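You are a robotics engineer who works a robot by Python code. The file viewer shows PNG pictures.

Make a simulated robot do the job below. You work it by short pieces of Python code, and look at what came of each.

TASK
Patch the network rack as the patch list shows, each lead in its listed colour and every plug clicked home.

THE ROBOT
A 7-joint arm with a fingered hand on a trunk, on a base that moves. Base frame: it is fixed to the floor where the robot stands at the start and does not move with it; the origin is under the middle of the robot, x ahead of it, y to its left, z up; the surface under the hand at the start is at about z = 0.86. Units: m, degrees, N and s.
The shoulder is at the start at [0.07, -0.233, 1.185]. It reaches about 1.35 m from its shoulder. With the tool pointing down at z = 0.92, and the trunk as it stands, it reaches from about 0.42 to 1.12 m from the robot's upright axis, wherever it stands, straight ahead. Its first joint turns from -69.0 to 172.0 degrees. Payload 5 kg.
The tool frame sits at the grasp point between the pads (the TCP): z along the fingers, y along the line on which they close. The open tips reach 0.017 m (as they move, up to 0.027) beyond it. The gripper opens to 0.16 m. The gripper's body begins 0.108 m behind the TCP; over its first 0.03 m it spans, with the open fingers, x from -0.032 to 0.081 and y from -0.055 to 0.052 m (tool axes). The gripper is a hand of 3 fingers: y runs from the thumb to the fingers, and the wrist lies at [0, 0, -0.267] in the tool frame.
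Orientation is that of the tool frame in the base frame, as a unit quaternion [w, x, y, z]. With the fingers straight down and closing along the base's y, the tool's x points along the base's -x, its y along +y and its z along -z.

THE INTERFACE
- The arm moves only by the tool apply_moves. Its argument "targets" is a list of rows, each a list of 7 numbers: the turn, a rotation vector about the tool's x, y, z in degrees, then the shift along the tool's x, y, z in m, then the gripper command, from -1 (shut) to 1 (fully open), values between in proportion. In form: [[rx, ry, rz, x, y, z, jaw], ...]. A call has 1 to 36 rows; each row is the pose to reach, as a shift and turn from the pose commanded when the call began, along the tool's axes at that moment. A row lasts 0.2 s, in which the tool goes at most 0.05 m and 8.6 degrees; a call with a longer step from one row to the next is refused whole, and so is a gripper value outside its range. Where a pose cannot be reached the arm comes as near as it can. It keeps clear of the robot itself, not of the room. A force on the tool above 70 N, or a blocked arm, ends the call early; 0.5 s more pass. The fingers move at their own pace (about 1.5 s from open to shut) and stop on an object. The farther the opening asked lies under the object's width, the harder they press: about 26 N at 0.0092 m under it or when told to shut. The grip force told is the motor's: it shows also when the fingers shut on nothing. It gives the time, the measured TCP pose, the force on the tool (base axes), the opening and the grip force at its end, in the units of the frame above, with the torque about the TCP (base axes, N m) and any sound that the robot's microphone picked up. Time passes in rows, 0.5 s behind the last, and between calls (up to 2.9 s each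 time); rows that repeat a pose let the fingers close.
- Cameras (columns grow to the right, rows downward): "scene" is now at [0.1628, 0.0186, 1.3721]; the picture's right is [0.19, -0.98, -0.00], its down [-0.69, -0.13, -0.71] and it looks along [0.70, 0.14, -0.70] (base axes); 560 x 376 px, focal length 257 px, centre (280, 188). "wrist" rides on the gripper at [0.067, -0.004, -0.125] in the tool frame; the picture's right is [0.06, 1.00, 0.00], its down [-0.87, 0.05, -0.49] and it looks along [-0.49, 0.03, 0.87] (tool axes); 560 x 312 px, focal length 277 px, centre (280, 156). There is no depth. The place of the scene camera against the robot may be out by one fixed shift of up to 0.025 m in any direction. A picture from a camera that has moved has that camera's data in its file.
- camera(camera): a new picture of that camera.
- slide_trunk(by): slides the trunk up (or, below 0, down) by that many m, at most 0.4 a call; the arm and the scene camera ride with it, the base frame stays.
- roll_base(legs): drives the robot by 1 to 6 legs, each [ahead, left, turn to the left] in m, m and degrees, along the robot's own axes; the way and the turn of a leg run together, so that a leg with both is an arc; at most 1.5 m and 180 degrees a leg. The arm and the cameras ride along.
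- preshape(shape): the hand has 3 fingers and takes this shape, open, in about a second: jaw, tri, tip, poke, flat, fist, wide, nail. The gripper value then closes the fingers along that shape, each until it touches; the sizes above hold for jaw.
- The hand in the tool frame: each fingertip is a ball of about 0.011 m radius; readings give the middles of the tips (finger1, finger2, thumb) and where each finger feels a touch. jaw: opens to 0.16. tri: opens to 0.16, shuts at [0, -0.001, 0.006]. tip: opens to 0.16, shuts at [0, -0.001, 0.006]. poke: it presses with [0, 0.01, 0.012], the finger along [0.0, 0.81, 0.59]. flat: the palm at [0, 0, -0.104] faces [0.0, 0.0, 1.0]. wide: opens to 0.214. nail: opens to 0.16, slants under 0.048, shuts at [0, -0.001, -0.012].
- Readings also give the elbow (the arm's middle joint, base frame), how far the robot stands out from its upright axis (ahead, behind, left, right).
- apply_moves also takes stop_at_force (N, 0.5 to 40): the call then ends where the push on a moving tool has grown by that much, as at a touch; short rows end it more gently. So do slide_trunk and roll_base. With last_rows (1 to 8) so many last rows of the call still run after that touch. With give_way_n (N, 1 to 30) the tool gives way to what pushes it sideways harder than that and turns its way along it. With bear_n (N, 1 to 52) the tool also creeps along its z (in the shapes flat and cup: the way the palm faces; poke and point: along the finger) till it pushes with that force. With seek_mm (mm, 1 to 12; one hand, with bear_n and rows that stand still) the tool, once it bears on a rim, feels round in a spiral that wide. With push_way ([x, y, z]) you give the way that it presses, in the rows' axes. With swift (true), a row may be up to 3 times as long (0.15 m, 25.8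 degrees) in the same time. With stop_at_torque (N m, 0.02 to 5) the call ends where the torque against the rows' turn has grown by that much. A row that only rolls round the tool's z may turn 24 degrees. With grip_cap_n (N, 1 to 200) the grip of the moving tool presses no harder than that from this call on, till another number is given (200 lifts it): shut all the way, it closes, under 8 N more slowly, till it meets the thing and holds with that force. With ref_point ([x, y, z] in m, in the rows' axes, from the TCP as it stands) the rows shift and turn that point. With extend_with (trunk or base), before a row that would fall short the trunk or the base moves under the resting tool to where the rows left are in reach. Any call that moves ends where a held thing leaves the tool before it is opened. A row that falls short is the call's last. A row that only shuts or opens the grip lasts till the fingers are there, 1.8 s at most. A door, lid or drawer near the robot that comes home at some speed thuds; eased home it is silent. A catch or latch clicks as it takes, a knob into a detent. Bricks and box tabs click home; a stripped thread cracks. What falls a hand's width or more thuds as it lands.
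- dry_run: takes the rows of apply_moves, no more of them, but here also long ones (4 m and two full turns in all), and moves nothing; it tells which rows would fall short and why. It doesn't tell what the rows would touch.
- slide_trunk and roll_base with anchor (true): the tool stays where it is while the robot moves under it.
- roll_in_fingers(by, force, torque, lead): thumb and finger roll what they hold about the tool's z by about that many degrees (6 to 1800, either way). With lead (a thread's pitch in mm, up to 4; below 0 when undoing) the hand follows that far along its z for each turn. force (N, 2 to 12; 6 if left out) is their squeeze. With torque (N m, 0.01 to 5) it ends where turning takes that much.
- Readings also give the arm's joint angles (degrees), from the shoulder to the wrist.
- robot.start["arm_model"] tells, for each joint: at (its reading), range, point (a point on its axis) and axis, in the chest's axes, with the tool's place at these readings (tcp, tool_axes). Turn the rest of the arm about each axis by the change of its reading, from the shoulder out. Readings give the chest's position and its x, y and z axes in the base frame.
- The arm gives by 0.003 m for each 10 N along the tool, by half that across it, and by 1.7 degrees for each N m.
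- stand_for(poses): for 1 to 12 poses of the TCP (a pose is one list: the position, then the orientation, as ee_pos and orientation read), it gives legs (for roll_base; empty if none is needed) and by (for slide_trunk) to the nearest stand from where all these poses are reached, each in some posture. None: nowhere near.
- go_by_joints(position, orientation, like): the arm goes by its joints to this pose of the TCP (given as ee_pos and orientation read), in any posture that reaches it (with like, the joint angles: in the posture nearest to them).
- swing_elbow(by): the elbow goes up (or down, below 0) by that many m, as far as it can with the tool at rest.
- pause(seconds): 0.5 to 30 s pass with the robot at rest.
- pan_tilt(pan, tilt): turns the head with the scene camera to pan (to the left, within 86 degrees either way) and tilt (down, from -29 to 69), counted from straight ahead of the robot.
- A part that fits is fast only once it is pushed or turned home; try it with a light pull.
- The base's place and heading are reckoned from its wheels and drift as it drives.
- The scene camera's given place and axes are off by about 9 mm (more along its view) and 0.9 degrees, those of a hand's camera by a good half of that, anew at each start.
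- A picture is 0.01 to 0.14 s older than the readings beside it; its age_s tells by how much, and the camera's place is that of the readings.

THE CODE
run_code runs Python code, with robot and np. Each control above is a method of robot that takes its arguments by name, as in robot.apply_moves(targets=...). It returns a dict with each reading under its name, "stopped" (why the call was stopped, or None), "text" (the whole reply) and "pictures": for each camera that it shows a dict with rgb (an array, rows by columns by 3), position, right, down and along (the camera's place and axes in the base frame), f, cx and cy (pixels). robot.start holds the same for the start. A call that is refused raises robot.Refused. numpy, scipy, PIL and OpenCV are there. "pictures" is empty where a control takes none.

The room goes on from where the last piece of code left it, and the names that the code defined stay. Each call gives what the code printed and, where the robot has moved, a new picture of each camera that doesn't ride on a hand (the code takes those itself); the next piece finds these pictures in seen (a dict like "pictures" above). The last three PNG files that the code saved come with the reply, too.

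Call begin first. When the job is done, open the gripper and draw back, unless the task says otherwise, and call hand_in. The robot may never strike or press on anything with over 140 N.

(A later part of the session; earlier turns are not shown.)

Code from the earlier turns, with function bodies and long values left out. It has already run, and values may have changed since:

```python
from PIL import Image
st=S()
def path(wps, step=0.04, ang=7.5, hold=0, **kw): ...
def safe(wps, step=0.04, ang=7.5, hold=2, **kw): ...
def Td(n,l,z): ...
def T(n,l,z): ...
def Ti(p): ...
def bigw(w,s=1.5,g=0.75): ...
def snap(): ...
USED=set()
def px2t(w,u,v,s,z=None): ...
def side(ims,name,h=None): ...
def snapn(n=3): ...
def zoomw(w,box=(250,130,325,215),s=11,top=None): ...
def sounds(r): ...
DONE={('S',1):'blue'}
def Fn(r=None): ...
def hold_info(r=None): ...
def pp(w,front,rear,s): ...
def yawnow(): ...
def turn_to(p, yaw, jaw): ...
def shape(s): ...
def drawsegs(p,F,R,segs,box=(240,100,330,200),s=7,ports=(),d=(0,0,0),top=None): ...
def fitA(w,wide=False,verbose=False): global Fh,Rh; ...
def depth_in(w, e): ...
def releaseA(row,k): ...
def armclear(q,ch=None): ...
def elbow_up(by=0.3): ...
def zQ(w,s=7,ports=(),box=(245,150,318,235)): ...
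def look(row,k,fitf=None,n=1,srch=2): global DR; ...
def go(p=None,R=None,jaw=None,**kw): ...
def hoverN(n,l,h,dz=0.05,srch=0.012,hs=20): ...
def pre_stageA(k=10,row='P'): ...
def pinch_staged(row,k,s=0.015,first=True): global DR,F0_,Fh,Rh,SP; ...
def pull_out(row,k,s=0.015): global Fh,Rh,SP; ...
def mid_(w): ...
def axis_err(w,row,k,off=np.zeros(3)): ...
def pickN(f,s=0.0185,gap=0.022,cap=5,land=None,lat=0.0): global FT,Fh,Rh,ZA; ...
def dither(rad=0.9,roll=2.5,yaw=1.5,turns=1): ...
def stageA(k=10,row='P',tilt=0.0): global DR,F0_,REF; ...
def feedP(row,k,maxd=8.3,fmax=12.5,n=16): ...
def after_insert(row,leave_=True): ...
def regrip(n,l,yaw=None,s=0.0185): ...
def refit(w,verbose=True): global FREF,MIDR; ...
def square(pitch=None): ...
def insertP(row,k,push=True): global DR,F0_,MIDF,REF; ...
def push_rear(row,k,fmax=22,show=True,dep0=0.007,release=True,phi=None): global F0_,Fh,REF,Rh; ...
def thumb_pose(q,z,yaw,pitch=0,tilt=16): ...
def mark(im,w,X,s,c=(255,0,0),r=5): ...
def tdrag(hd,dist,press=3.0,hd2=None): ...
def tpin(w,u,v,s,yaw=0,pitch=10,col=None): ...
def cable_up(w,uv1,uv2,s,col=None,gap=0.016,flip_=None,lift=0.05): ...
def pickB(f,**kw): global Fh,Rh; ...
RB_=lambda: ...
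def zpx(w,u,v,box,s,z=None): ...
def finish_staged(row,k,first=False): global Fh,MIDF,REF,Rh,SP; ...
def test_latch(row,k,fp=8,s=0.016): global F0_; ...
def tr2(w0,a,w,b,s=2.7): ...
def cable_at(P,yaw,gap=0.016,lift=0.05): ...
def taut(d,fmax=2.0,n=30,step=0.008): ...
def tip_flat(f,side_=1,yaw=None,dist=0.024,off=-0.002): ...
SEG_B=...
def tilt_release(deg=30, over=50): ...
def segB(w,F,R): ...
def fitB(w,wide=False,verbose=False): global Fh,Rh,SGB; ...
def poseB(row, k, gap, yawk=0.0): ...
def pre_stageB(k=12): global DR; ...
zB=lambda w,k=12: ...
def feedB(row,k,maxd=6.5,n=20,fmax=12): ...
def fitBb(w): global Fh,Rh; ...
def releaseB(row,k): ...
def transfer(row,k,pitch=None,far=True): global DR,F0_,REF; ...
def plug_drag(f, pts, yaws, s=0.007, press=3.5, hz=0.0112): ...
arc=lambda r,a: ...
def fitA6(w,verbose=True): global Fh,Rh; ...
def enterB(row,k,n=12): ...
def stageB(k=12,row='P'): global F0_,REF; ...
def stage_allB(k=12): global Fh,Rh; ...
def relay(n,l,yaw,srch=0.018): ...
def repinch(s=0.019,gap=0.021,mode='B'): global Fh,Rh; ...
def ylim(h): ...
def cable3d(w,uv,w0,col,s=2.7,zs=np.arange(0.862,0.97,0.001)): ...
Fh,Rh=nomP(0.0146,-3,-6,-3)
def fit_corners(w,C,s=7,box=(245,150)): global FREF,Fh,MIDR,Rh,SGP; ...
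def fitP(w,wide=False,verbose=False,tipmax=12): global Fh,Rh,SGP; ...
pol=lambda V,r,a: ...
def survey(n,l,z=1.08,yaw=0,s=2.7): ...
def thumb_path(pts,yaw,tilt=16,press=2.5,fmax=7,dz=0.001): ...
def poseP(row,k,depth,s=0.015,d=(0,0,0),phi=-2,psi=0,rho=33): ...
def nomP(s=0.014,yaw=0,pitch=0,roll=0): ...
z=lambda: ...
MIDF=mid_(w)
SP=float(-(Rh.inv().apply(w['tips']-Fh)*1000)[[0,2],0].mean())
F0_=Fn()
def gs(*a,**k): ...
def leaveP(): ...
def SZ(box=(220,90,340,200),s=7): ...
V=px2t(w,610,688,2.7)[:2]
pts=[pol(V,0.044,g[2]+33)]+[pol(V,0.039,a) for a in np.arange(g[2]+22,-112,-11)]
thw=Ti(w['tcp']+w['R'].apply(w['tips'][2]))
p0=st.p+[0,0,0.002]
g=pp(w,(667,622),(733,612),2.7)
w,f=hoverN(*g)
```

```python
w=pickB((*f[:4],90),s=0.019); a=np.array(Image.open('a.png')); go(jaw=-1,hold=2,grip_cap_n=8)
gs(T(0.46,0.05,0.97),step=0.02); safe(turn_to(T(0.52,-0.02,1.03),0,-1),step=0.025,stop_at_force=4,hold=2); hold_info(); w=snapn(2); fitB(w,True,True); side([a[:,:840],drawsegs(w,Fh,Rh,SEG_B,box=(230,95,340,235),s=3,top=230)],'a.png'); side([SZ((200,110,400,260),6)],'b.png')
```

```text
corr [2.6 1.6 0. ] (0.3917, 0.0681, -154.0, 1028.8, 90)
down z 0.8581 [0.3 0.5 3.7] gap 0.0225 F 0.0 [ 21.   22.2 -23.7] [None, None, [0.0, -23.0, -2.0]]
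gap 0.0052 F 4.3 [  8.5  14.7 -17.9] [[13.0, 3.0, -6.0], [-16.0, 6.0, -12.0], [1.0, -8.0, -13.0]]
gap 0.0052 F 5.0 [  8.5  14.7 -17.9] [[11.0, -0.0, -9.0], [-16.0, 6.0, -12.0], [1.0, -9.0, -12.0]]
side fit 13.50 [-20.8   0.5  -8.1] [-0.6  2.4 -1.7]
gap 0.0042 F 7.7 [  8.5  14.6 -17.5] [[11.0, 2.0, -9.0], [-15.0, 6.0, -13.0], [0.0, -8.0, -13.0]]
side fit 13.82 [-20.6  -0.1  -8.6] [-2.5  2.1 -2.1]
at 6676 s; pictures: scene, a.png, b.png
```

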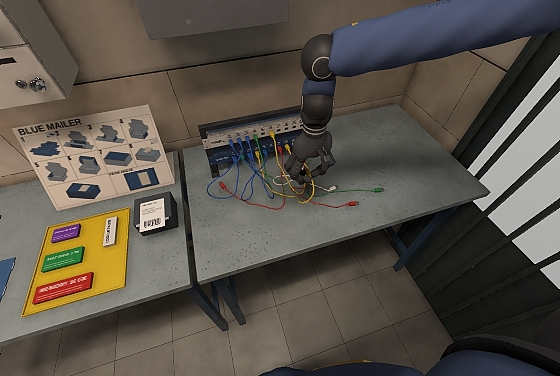

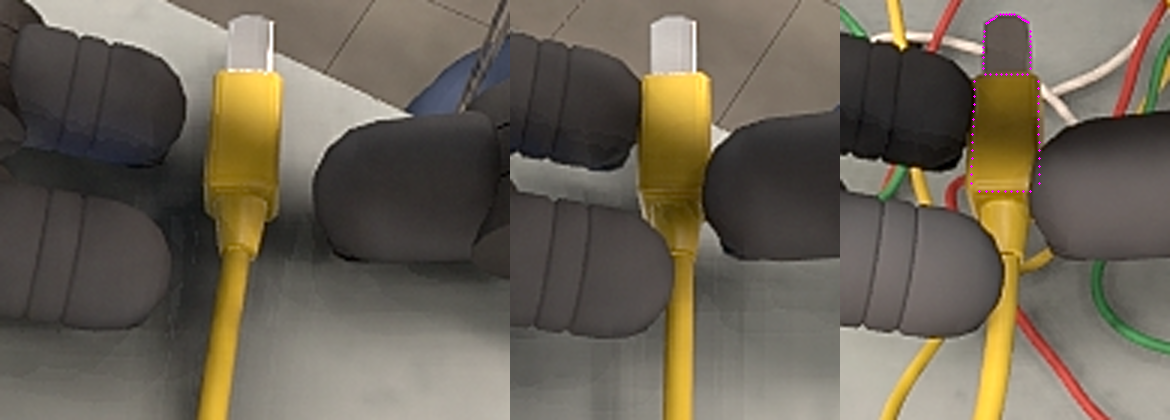

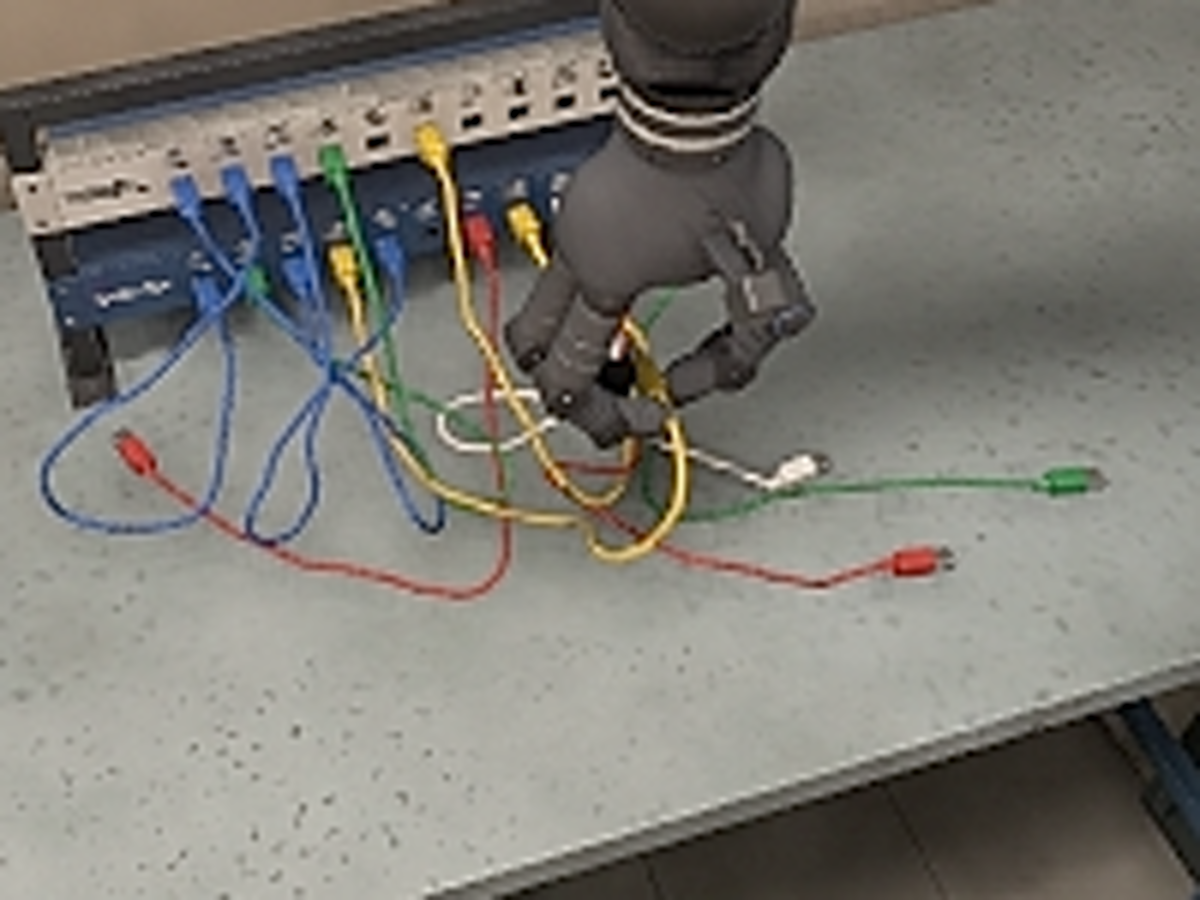

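```python
pre_stageB(12); w,dep,res=stageB(12); print(dep,res,Fn().round(1))
```

```text
[ 0.25 -0.4   1.29] 0.097
gap 0.0041 F 8.3 [  8.5  13.8 -17.5] [[10.0, 1.0, -9.0], [-15.0, 5.0, -14.0], [0.0, -8.0, -11.0]]
side fit 15.85 [-20.2  -0.7  -9.4] [-3.6  0.6 -5.1]
side fit 15.76 [-20.8  -1.  -10. ] [-6.7  0.7 -8.3]
[5.2781 0.1273 2.1062] (np.float64(1.379082486409622), np.float64(34.31874004999796)) (array([0.0311, 0.0041, 0.0047]), array([-5.6732, -0.3231, -3.2946]))
approach 17.0(-3.2,0.6) 9.6(-1.9,-1.3) 7.8(-1.0,-0.4) [-4.6 -0.4 -0.5]
side fit 16.43 [-20.9  -1.1 -10. ] [-6.6  0.3 -8.4]
approach 7.7(-1.0,-0.3) 2.8(0.9,0.4) 2.8(-0.8,0.2) 2.8(-0.7,0.5) 2.5(-0.4,-0.0) [-4.6 -0.7 -0. ]
enter -1.1(1.0,-0.3)F[-0.2, -0.1, 0.1] 0.0(0.9,-0.5)F[-0.8, -0.7, -0.1]
weak fit [0.24 2.24] 0.47
weak fit [0.27 2.78] 0.35
weak fit [0.29 2.99] 0.35
weak fit [0.32 4.2 ] 0.4
1.9(1.1,1.0)F[-1.7, -0.1, -0.2] 3.0(2.3,1.9)F[-2.4, 0.4, 0.2] 3.5(2.3,2.1)F[-3.6, 0.4, -0.3] 4.4(2.6,2.4)F[-4.4, 0.0, 0.0] 5.7(2.4,2.0)F[-3.9, -0.2, 0.8] 6.1(3.0,1.6)F[-4.4, -0.2, -0.6] 5.9(2.2,1.6)F[-6.7, 0.1, -0.4] 6.1(2.0,1.6)F[-7.3, 0.4, 0.5] 5.9(0.7,0.3)F[-8.9, -0.7, 0.3] 6.5(1.2,1.7)F[-10.9, 0.1, 0.2] deep
gap 0.0037 F 8.1 [  6.9  13.9 -17.5] [[12.0, 0.0, -8.0], [-17.0, 9.0, -13.0], [-0.0, -8.0, -10.0]]
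6.5406408291049205 deep [-10.9   0.1  -0.4]
at 6706 s; pictures: scene, b.png, a.png
```

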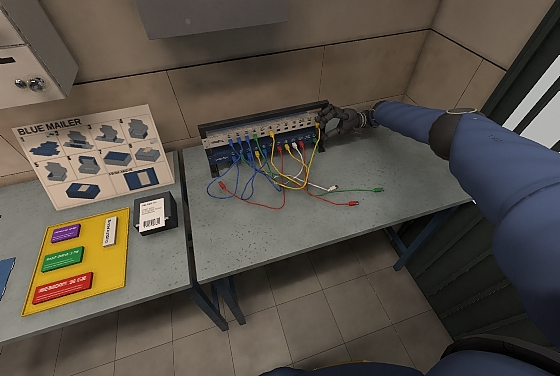

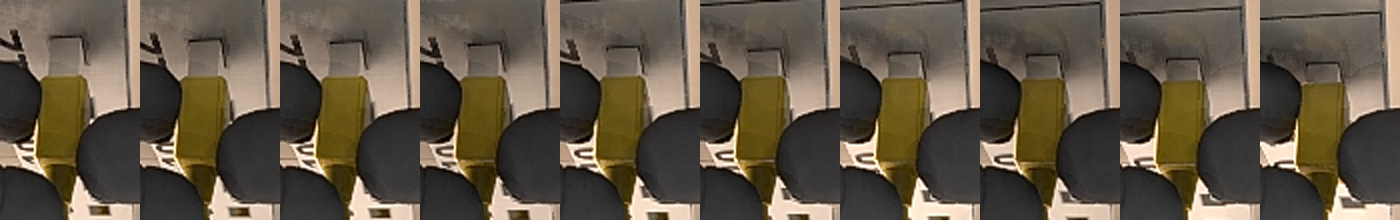

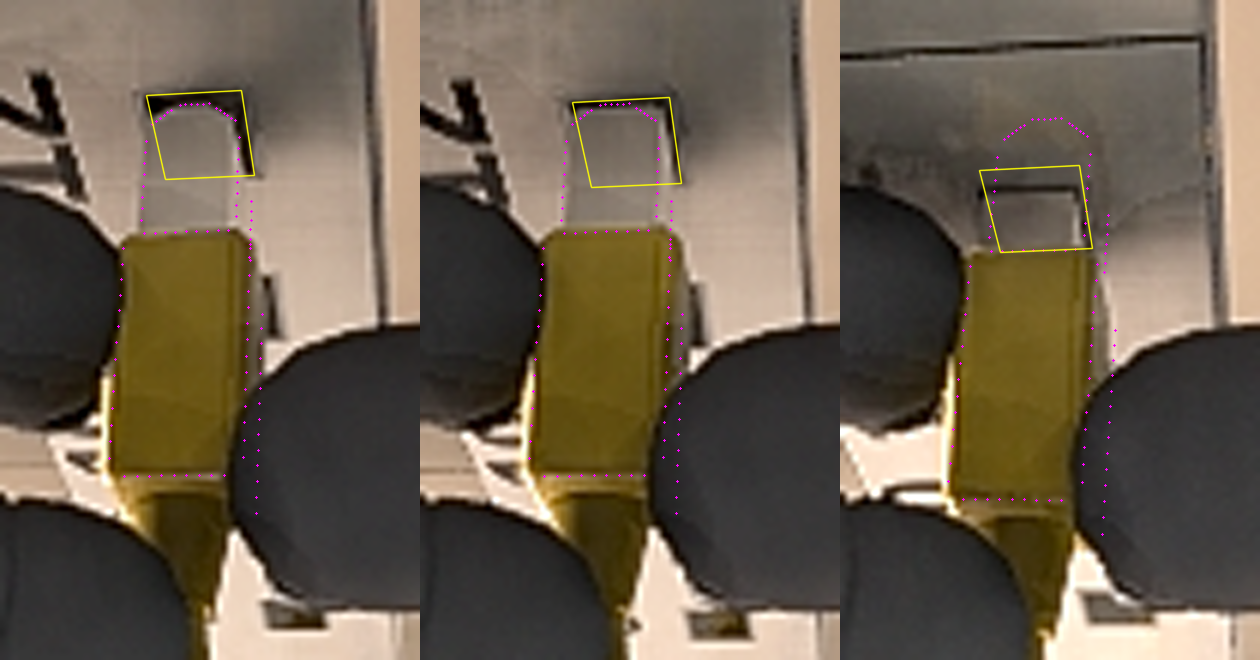

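```python
releaseB('P',12); ims=pinch_staged('P',12); w=pull_out('P',12); side(ims+[zQ(w,5)],'a.png'); print(Fn().round(1))
```

```text
rack [ 3.2 -1.5  2.9] [ 1.2 39.2] plug 9.9 [ 1.9  0.3  0.2 -7.   4.1 -0.5]
rack [ 4.6 -1.5  3. ] [ 1.3 30.2] plug 11.1 [ 0.3  0.1  0.1 -5.8  4.5  0.4]
corr [ 5.1  1.5 -0.2] depth 7.7
rack [ 5.2 -1.1  2.7] [ 1.3 31.3] plug 12.0 [-0.2  0.2  0.2 -5.6  4.8  0.1]
corr [ 0.5 -0.2 -0.1] depth 7.5
gap 0.0012 F 10.0 [ 11.6   1.3 -13.8] [[11.0, 5.0, 6.0], None, [4.0, -6.0, 5.0]]
[np.float64(4.6), np.float64(5.2), np.float64(-0.2), np.float64(-0.2), np.float64(0.4)] gap 0.0001 F 9.9 [ 12.5  -1.  -12.6] [[12.0, 6.0, 7.0], None, [2.0, -5.0, 4.0]]
pinch fit 0.45 [16.  -3.1  1.1] [ 0.4 -5.1 -3.7]
[-0.2  0.1 -0.3]
at 6756 s; pictures: scene, a.png
```

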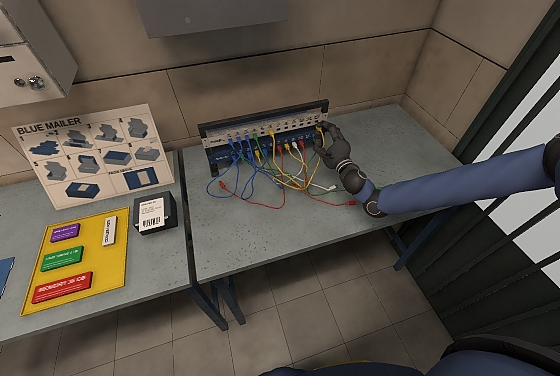

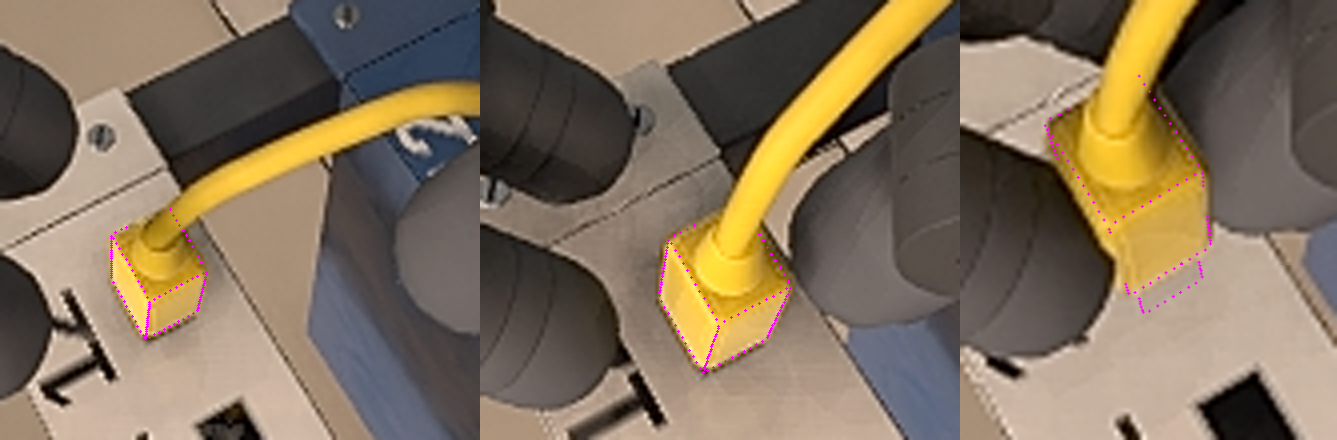

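```python
w=transfer('P',7,far=False); w=snapn(3); fitP(w,True,True); print(Fn().round(1),armclear(st.r['joint angles'])); side([zQ(w,7),bigw(w,1.7)],'a.png')
```

```text
gap 0.0001 F 9.4 [ 12.8  -1.  -12.3] [[11.0, 6.0, 6.0], None, [3.0, -5.0, 5.0]]
anchor [ 7.  -0.7  2.3] [ 1.3 44.4]
pinch fit 0.65 [15.5 -2.9  1.6] [ 0.4 -4.  -4.6]
gap 0.0001 F 9.4 [ 12.8  -1.  -12.3] [[11.0, 6.0, 6.0], None, [3.0, -5.0, 5.0]]
pinch fit 0.67 [15.  -2.7  1.7] [ 0.3 -3.9 -4.9]
[ 0.1 -0.1 -0. ] 0.02494474116608103
at 6765 s; pictures: scene, a.png
```

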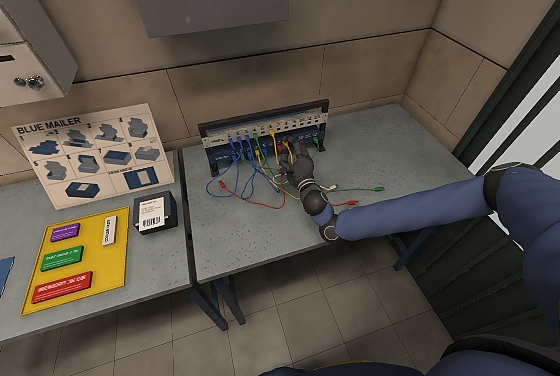

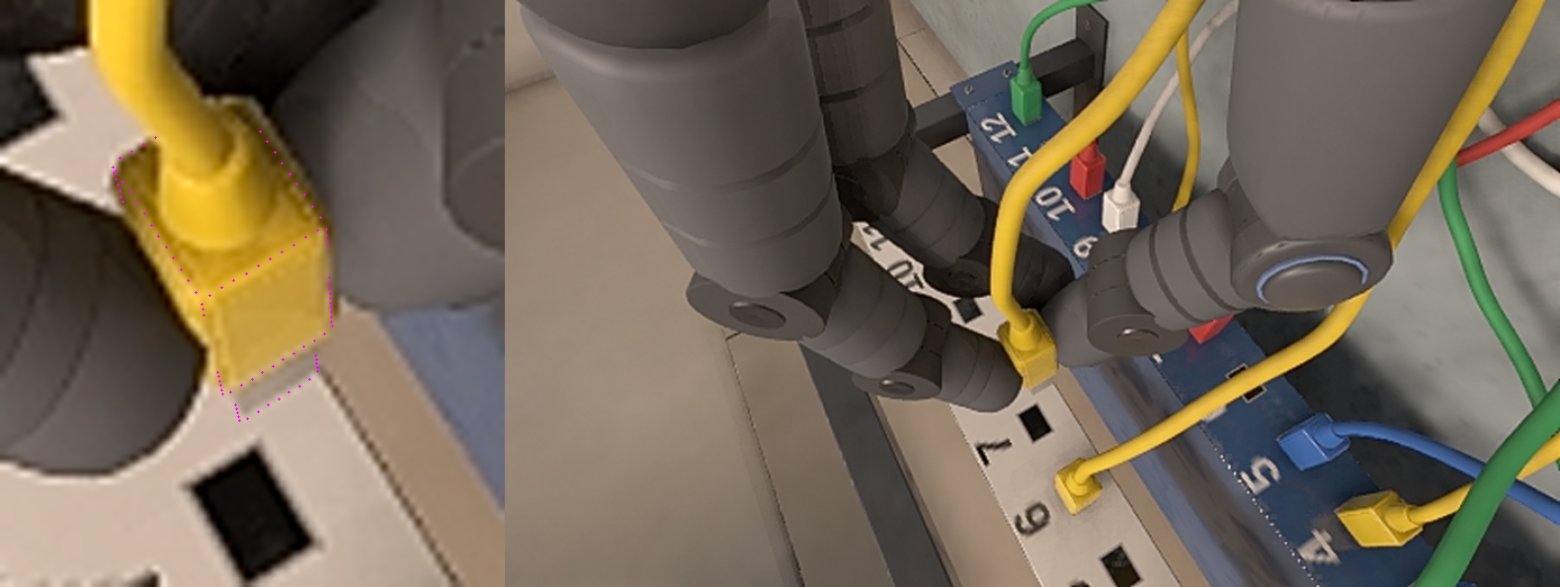

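```python
elbow_up(0.15); ok=insertP('P',7); print(ok)
```

```text
elbow [ 0.28 -0.35  1.24] [59.2, 45.2, -120.2, 104.2, 83.7, -37.9, 77.2] arm clear 0.020
pinch fit 0.66 [14.9 -2.8  1.4] [ 0.  -4.8 -4.9]
approach 48.8(12.3,7.9) 13.5(1.7,2.3) 9.3(0.2,2.0) [-0.6 -1.7 -1.4]
pinch fit 0.73 [15.2 -2.6  1.6] [ 1.  -5.1 -4.9]
approach 10.3(0.8,-0.6) 2.7(-1.4,0.3) 3.3(-0.8,0.2) 3.0(-0.1,-0.2) [ 0.3 -1.9 -1.4]
enter -3.3(1.1,0.3)F[0.1, -0.2, -0.2] -2.1(0.4,0.7)F[0.4, -0.4, -0.4] -1.3(0.3,0.2)F[0.1, -0.1, -0.2] -0.7(1.0,-0.2)F[0.4, -0.4, -0.2] 0.8(0.5,0.3)F[0.1, -0.3, -0.2] 1.6(0.2,-0.4)F[-0.6, 0.4, 0.2] 3.2(-0.2,-0.8)F[-1.6, 0.2, 0.0]
1.0(1.0,-0.9)F[-2.1, 0.6, 0.5] 1.6(1.7,-1.7)F[-3.5, 0.8, 0.3] 2.4(1.8,-1.8)F[-4.1, 1.1, 0.0] 4.7(0.7,-1.2)F[-4.2, 0.4, 1.8] 6.0(0.8,-0.4)F[-6.2, -0.4, 3.2] 7.8(0.5,-1.3)F[-8.1, -0.3, 1.7] 8.2(0.4,-1.1)F[-9.7, -0.7, 2.8] 9.9(-0.3,-0.7)F[-11.1, -1.1, 3.1] deep
gap 0.0001 F 22.2 [ 13.   -1.8 -10.2] [[11.0, 7.0, 7.0], None, [1.0, -4.0, 4.0]]
rack [ 6.3 -1.8  1.9] [ 1.  11.5] plug 10.0 [ 0.8 -0.2  0.6 -0.2  5.1  2.2]
gap 0.0006 F 7.9 [ 13.2   3.7 -12.1] [[11.0, 6.0, 10.0], None, [6.0, -5.0, 8.0]]
30.3(0.0,-0.1)[-5, 0, 0] 30.2(0.6,0.6)[-9, 0, 0] 30.0(0.4,0.3)[-12, 0, 0] 28.2(0.7,0.9)[-11, 0, 0] 28.0(0.4,0.0)[-12, 0, 0] 27.9(0.4,0.2)[-12, 0, 0] 26.5(0.3,-0.1)[-13, -1, 0]['heard: snap'] 26.1(0.5,0.0)[-14, -1, 0] 26.5(0.2,0.2)[-15, 0, -1] 25.5(1.1,-0.5)[-17, -1, -1] 24.4(0.3,0.3)[-20, -2, 0] 23.9(0.3,0.4)[-22, -1, -1] snapped True
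gap 0.0019 F 18.3 [14.1  0.5 -9.7] [[12.0, 8.0, 6.0], None, [2.0, -3.0, 4.0]]
True
at 6807 s; pictures: scene, b.png, a.png
```

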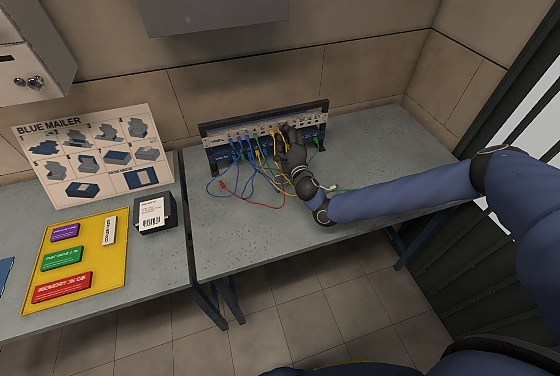

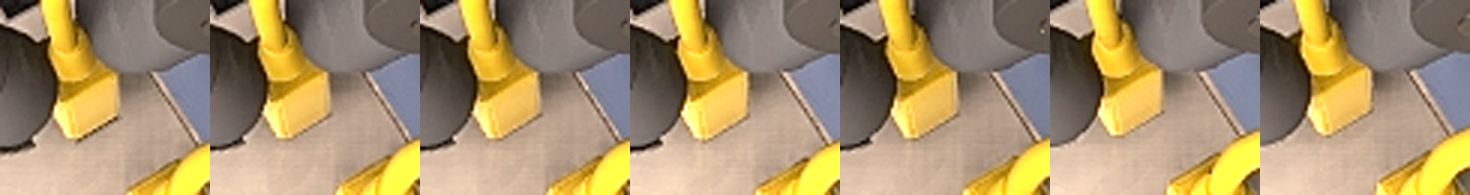

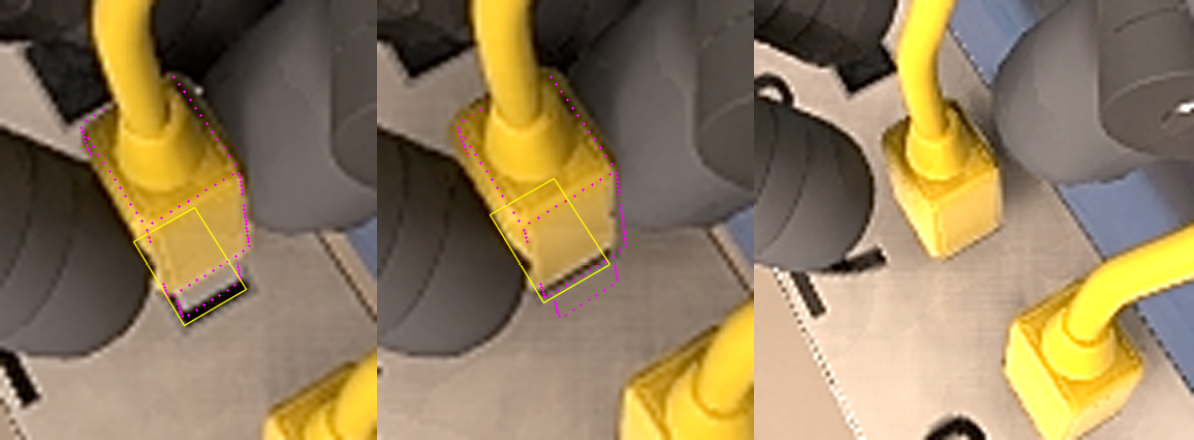

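```python
after_insert('P'); COL='red'; w=survey(0.48,-0.10,1.08,0)
```

```text
elbow [ 0.24 -0.43  1.56]
at 6842 s; pictures: scene, a.png
```

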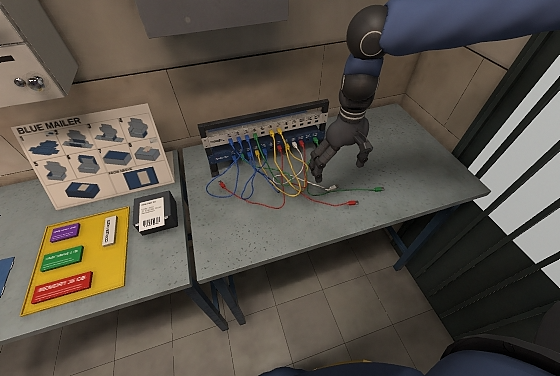

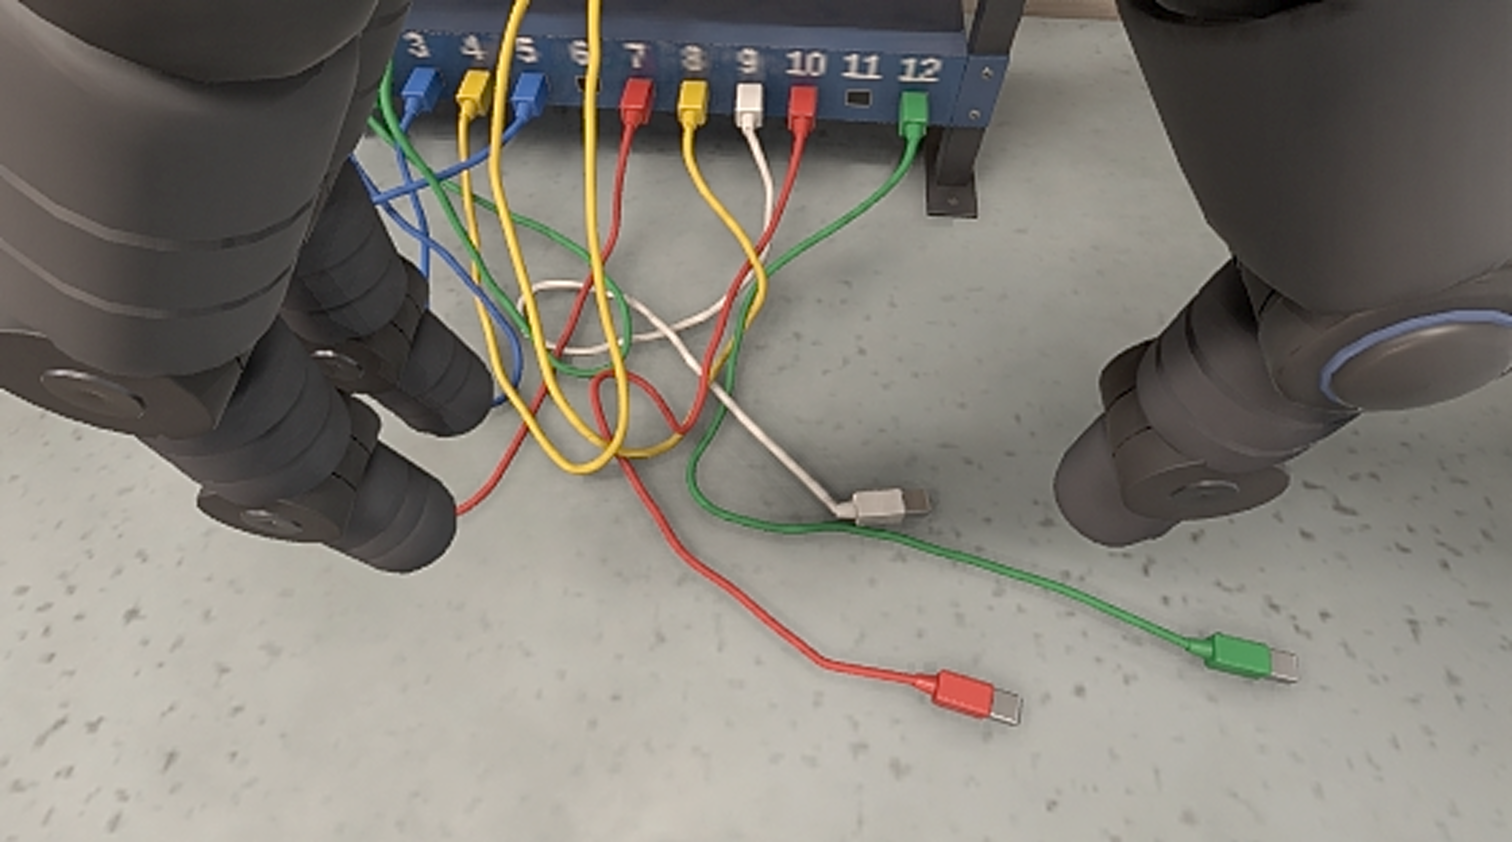

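```python
g=pp(w,(992,701),(937,690),2.7); print(g)
w,f=hoverN(*g); print(f); w=pickN((*f[:4],0),s=0.0195); a=np.array(Image.open('a.png')); go(jaw=-1,hold=2,grip_cap_n=10)
safe(turn_to(T(0.54,-0.14,0.96),-50,-1),step=0.02,stop_at_force=3,hold=0); safe(turn_to(T(0.63,-0.11,1.0),0,-1),step=0.02,stop_at_force=3,hold=2); hold_info(); w=snapn(2); fitA6(w); print(Fn().round(1)); side([a,bigw(w,1.3)],'a.png')
```

```text
(np.float64(0.4697), np.float64(-0.1987), np.float64(-98.0))
flat (0.4698, -0.1975, -103.8, 989.6, 0) side (0.4697, -0.1964, -104.6, 900.0, 90)
(0.4698, -0.1975, -103.8, 989.6, 0)
corr [ 1.8 -0.8  0. ] (0.4696, -0.1969, -104.3, 1135.2, 0)
down z 0.8583 [0.1 0.7 3.8] gap 0.022 F 0.2 [ 20.7  21.3 -23.2] [[13.0, 20.0, -1.0], [-17.0, 19.0, -1.0], [0.0, -24.0, -1.0]]
gap 0.0078 F 5.1 [ 10.   14.7 -17.2] [[15.0, 3.0, -8.0], [-16.0, 8.0, -10.0], [-1.0, -10.0, -11.0]]
gap 0.0073 F 5.1 [ 10.   14.7 -17. ] [[12.0, 0.0, -9.0], [-15.0, 7.0, -13.0], [1.0, -8.0, -14.0]]
top fit 8.87 [-19.3   0.3  -6.8] [ 1.4  0.8 -0.3]
gap 0.0058 F 10.2 [ 10.   14.7 -17. ] [[13.0, 2.0, -9.0], [-14.0, 6.0, -12.0], [-1.0, -8.0, -11.0]]
top fit6 11.46 [-18.6  -0.6  -7.2] [-1.  -0.2 -3.3]
[ 0.1 -0.  -0.5]
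at 6873 s; pictures: scene, a.png
```

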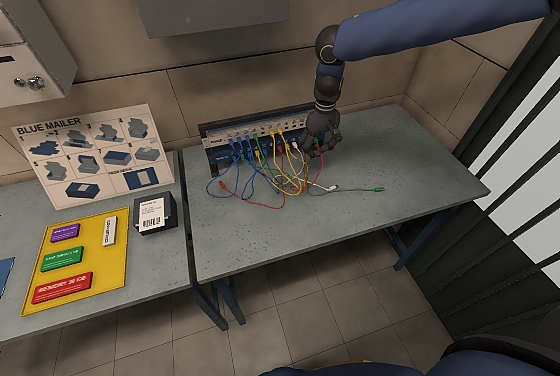

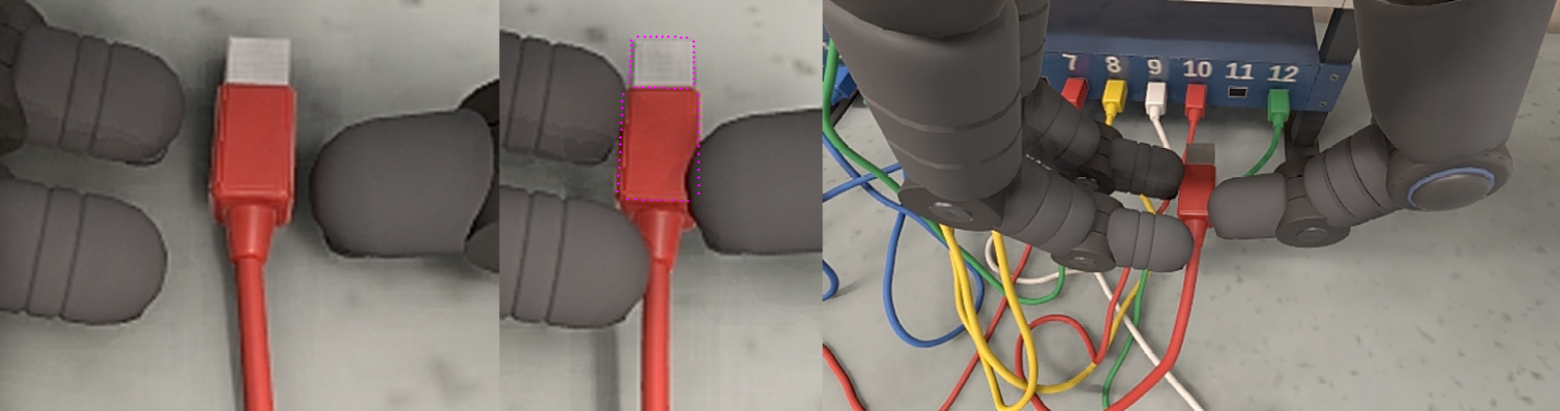

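```python
fitA(w,True,True); w=pre_stageA(10); w,dep,res=stageA(10); print(dep,res); side([zoomw(w,(230,80,350,200),5,200),bigw(w,1.5)],'a.png')
```

```text
top fit 11.37 [-18.8  -0.4  -6.8] [-1.1 -0.1 -0.8]
anchor [-1.7 -1.1  1.3] [ 1.1 79.5]
top fit 8.86 [-19.1  -0.   -6.7] [-0.2  0.6 -0.5]
approach [12.5, 1.0, -0.8] [2.7, 0.1, -0.0] [1.4, 1.2, 0.0] [1.3, -0.2, -0.1] [-0.1  0.6 -0.6]
0.2(-0.1,-0.2)F[0.0, -0.0, 0.1] 1.2(-0.3,0.9)F[-0.1, 0.3, -0.1] 1.8(-0.3,0.9)F[-1.8, -0.1, 1.2] 2.4(0.0,0.7)F[-4.1, -0.9, 0.6] 2.8(0.7,0.3)F[-6.5, 0.4, 1.2] d 3.9(0.4,-0.1)F[-4.1, 0.2, 0.8] 4.8(-0.2,-0.4)F[-6.2, 0.9, 0.8] 6.8(-0.3,-0.3)F[-5.6, -0.6, 1.0] 7.7(-0.7,-1.0)F[-8.4, -1.4, 0.6] deep
gap 0.0057 F 9.8 [  9.   14.1 -17. ] [[13.0, 0.0, -9.0], [-16.0, 6.0, -11.0], [0.0, -8.0, -13.0]]
7.69396908354425 deep
at 6891 s; pictures: scene, a.png
```

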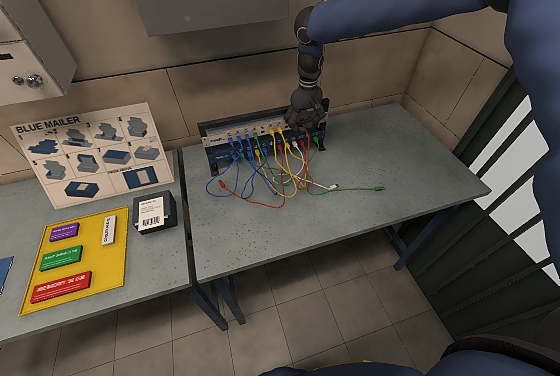

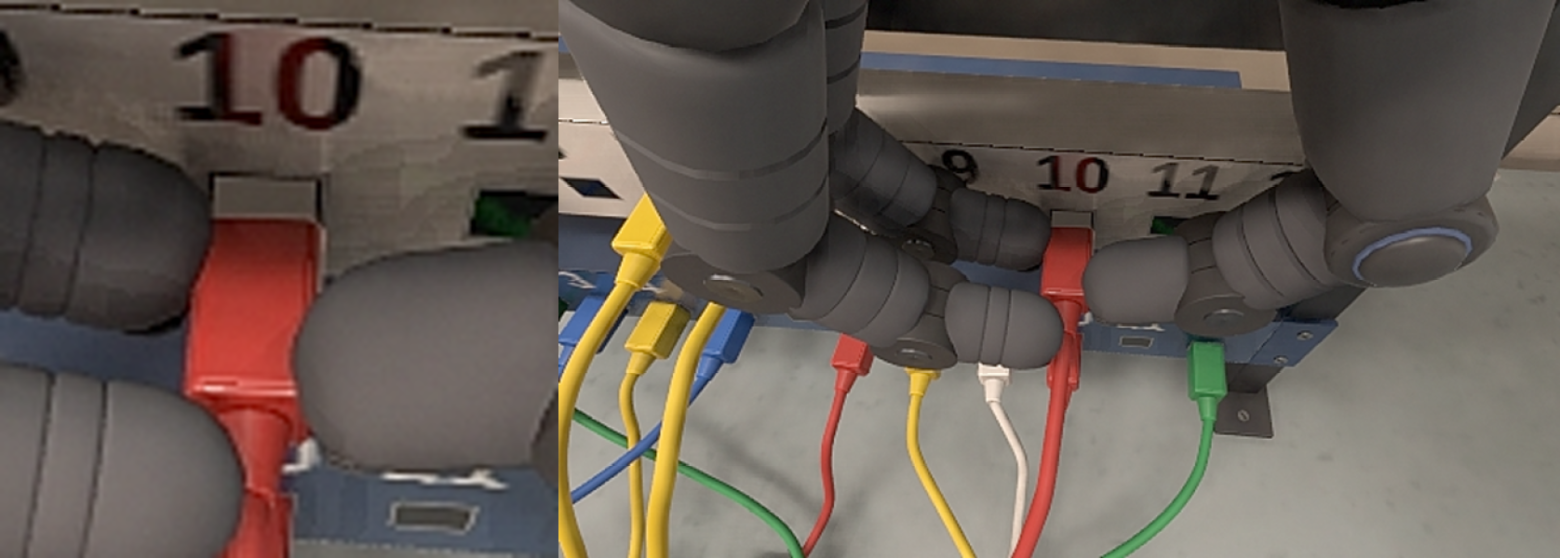

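```python
releaseA('P',10); ims=pinch_staged('P',10); w=pull_out('P',10); side(ims+[zQ(w,5)],'b.png'); print(Fn().round(1)); w=transfer('P',8,far=False); print(Fn().round(1),armclear(st.r['joint angles']))
```

```text
rack [ 1.5 -0.9  2.2] [ 1.3 41.6] plug 10.7 [ 0.1  0.1 -0.  -1.9  3.2 -0.6]
rack [ 2.7 -0.1  1.5] [ 1.3 35. ] plug 9.8 [ 1.1  0.6  0.3  1.5  4.4 -0. ]
corr [ 5.2 -0.7 -0.9] depth 6.8
rack [ 3.2 -1.7  3.2] [ 1.2 38. ] plug 9.3 [1.3 0.5 0.2 2.7 4.5 0.2]
corr [ 1.8 -0.8 -0. ] depth 8.1
gap 0.0001 F 22.2 [ 11.3  -2.3 -13.4] [[11.0, 5.0, 7.0], None, [2.0, -6.0, 5.0]]
[np.float64(3.2), np.float64(1.2), np.float64(-0.2), np.float64(-0.5), np.float64(-0.3)] gap 0.0001 F 21.3 [  9.1  -2.7 -11.4] [[13.0, 5.0, 6.0], None, [0.0, -5.0, 4.0]]
pinch fit 0.70 [14.2  0.3  0.9] [ 4.8 -4.7 -4.3]
[-0.5  0.  -0.3]
gap 0.0001 F 21.5 [  9.1  -2.7 -10.4] [[13.0, 6.0, 6.0], None, [0.0, -5.0, 3.0]]
anchor [-0.2 -0.4  2.4] [ 1.3 32.8]
pinch fit 0.66 [14.3  1.6  0.2] [ 4.7 -6.4 -4. ]
gap 0.0001 F 21.5 [  9.1  -2.7 -10.4] [[13.0, 6.0, 6.0], None, [0.0, -5.0, 3.0]]
[ 0.3  0.1 -0.1] 0.02432231190019979
at 6937 s; pictures: scene, b.png, a.png
```

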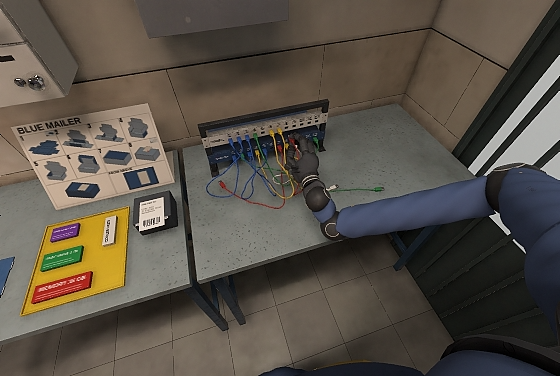

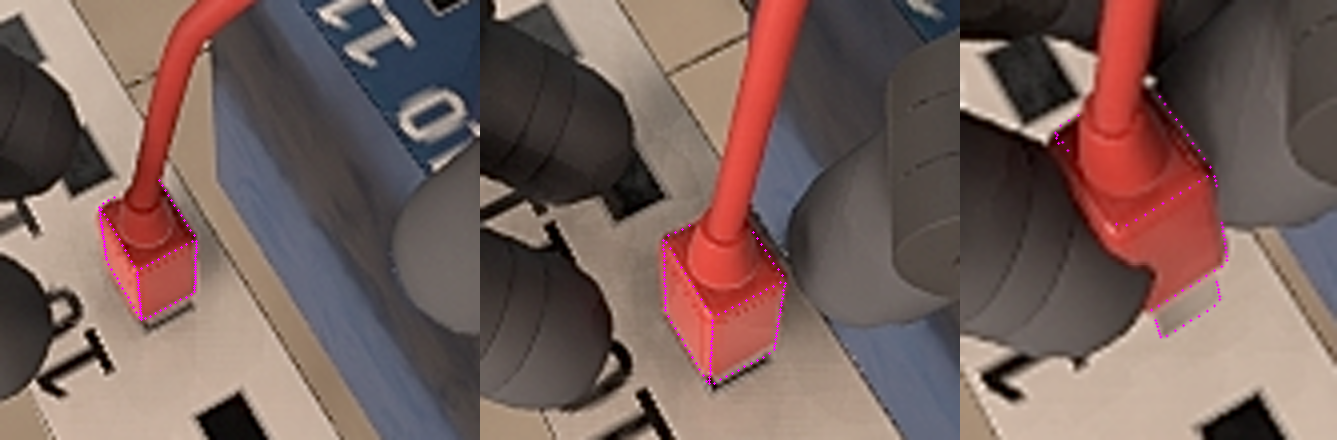

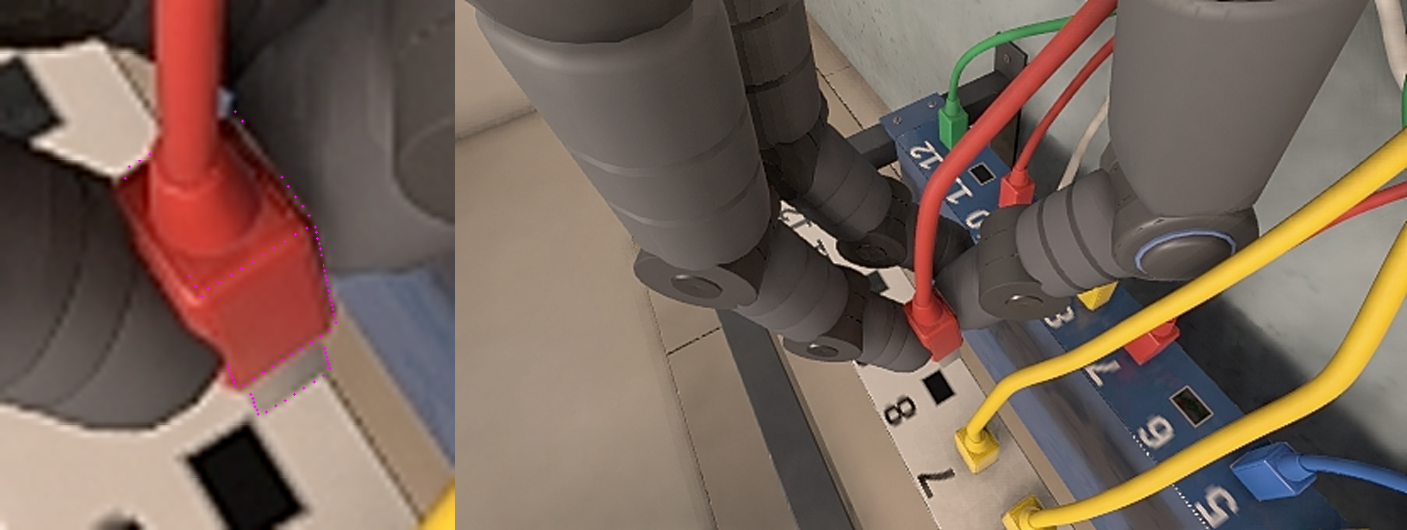

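```python
ok=insertP('P',8); print(ok)
```

```text
pinch fit 0.70 [14.4  2.8  0.8] [ 5.8 -5.1 -4.4]
squared from [ 1.  -2.2 -0.4]
approach 37.7(9.1,7.7) 12.7(3.5,1.8) 10.5(1.4,0.3) [ 0.  -1.2  0.2]
pinch fit 0.74 [14.3  2.5  0.3] [ 6.6 -6.5 -3.9]
approach 8.8(1.0,1.3) 4.1(-0.1,-0.0) [ 0.8 -2.5  0.6]
enter -2.4(-0.5,0.4)F[-0.4, 0.3, -0.1] -2.7(0.1,-0.0)F[-0.2, 0.4, -0.0] -1.0(-0.2,-0.5)F[-0.2, 0.1, -0.6] 0.2(0.5,0.0)F[-0.1, -0.1, 0.1] 1.3(0.3,0.5)F[-0.1, -0.2, -0.1] 2.6(-0.1,-0.0)F[-0.1, -0.3, -0.4] 3.3(-0.4,0.7)F[0.1, 0.3, -0.4] 5.5(0.3,0.0)F[0.3, 0.0, -0.3] 5.9(0.0,-0.3)F[0.1, -0.1, -0.0] 6.5(1.2,0.6)F[-2.9, -0.1, -0.3]
-0.9(3.9,-0.1)F[-3.6, 0.5, -0.0] 0.9(3.3,0.3)F[-3.6, 0.3, -0.5] 1.3(3.4,0.3)F[-3.5, 0.3, 0.3] 11.7(2.8,-0.0)F[-1.0, 0.7, 0.4] deep
gap 0.0001 F 21.8 [  9.1  -2.7 -10.4] [[13.0, 6.0, 6.0], None, [-0.0, -6.0, 4.0]]
rack [ 2.8 -1.1  2.1] [0.6 3.2] plug 9.5 [ 1.6  0.5 -0.7 -2.3 -6.2 -1.4]
gap 0.0 F 17.8 [ 5.   4.7 -6.1] []
33.7(-0.1,0.1)[0, 0, 0] 32.3(0.1,-0.2)[0, 0, 0] 29.5(0.5,0.9)[0, 0, 1] 28.2(0.4,0.5)[0, 0, 0] 26.5(0.5,0.1)[0, 0, 0] 25.3(0.5,-0.3)[0, 0, 0] 23.5(-0.3,-0.9)[0, 0, 0] 21.1(0.2,0.0)[0, -1, 0] 18.3(-0.0,0.6)[0, 0, 0] 16.6(0.1,-0.3)[0, 0, 0] 14.9(0.2,-0.7)[0, 0, 0] 12.7(0.3,-0.1)[0, 0, 0] 12.4(0.5,-1.1)[-4, 0, 0] 11.9(0.2,-0.5)[-10, 0, 2] 11.9(0.8,-0.8)[-14, 0, 3] 12.0(1.2,0.1)[-18, -1, 2] 12.2(-0.4,0.2)[-20, -2, 1] 12.1(-0.4,0.2)[-22, -4, 0] 12.0(-0.4,0.2)[-24, -1, 1] snapped False
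gap 0.0 F 18.3 [ 5.1  4.4 -3.3] []
False
at 7011 s; pictures: scene, b.png, a.png
```

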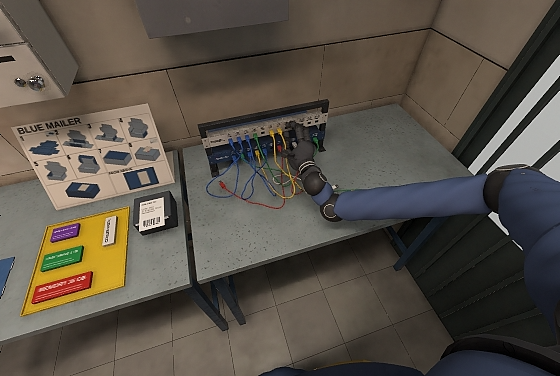

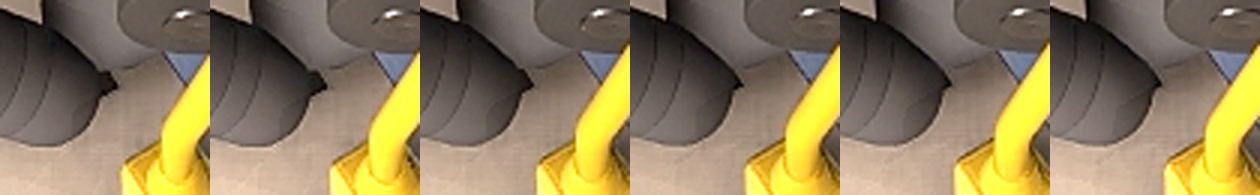

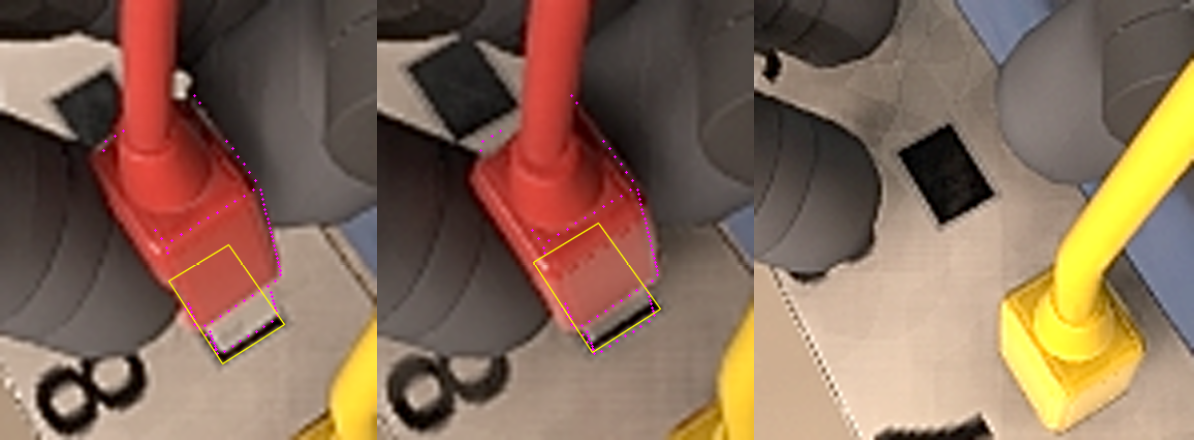

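```python
def feedP(row,k,maxd=8.3,fmax=12.5,n=16):
    log=[]; res='n'; w,e,ang=look(row,k); f=Fn()-F0_; off=(Fh-Rh.apply([SP/1000,0,0])-MIDF)*[1,1,0]; dep=min(-e[0],2); stuck=0; ax=np.zeros(3)
    for i in range(n):
        sd=np.clip(np.where(abs(f[1:])>0.7,f[1:],0)*0.3,-0.8,0.8) if dep<4.2 and f[0]>-4 else np.clip(np.where(abs(ax[1:])>0.5,ax[1:],0)*0.5+np.where(abs(f[1:])>2,f[1:],0)*0.2,-1,1)
        if f[0]<-5.5 and dep<4.3: stuck+=1; dither(0.8,2,0); log.append('d')
        r=go(st.p+Td(1.3,*sd)/1000,hold=2); f=Fn()-F0_; w,e,ang=look(row,k); ax=axis_err(w,row,k,off); dep=depth_in(w,e) if f[0]<-1.5 else min(-e[0],dep+1.0)
        log.append('%.1f(%.1f,%.1f)F%s%s'%(dep,ax[1],ax[2],np.round(f,1).tolist(),sounds(r) or ''))
        if dep>maxd and f[0]<-6: res='deep'; break
        if f[0]<-5 and dep<0.8: res='rim'; break
        if f[0]<-fmax or stuck>5: res='force'; break
    print(' '.join(log),res); return w,dep,res
print(USED&{('P',8)},DONE.get(('P',8)))
after_insert('P'); w=survey(0.56,-0.06,1.10,0)
```

```text
set() None
elbow [ 0.31 -0.38  1.58]
at 7042 s; pictures: scene, a.png
```

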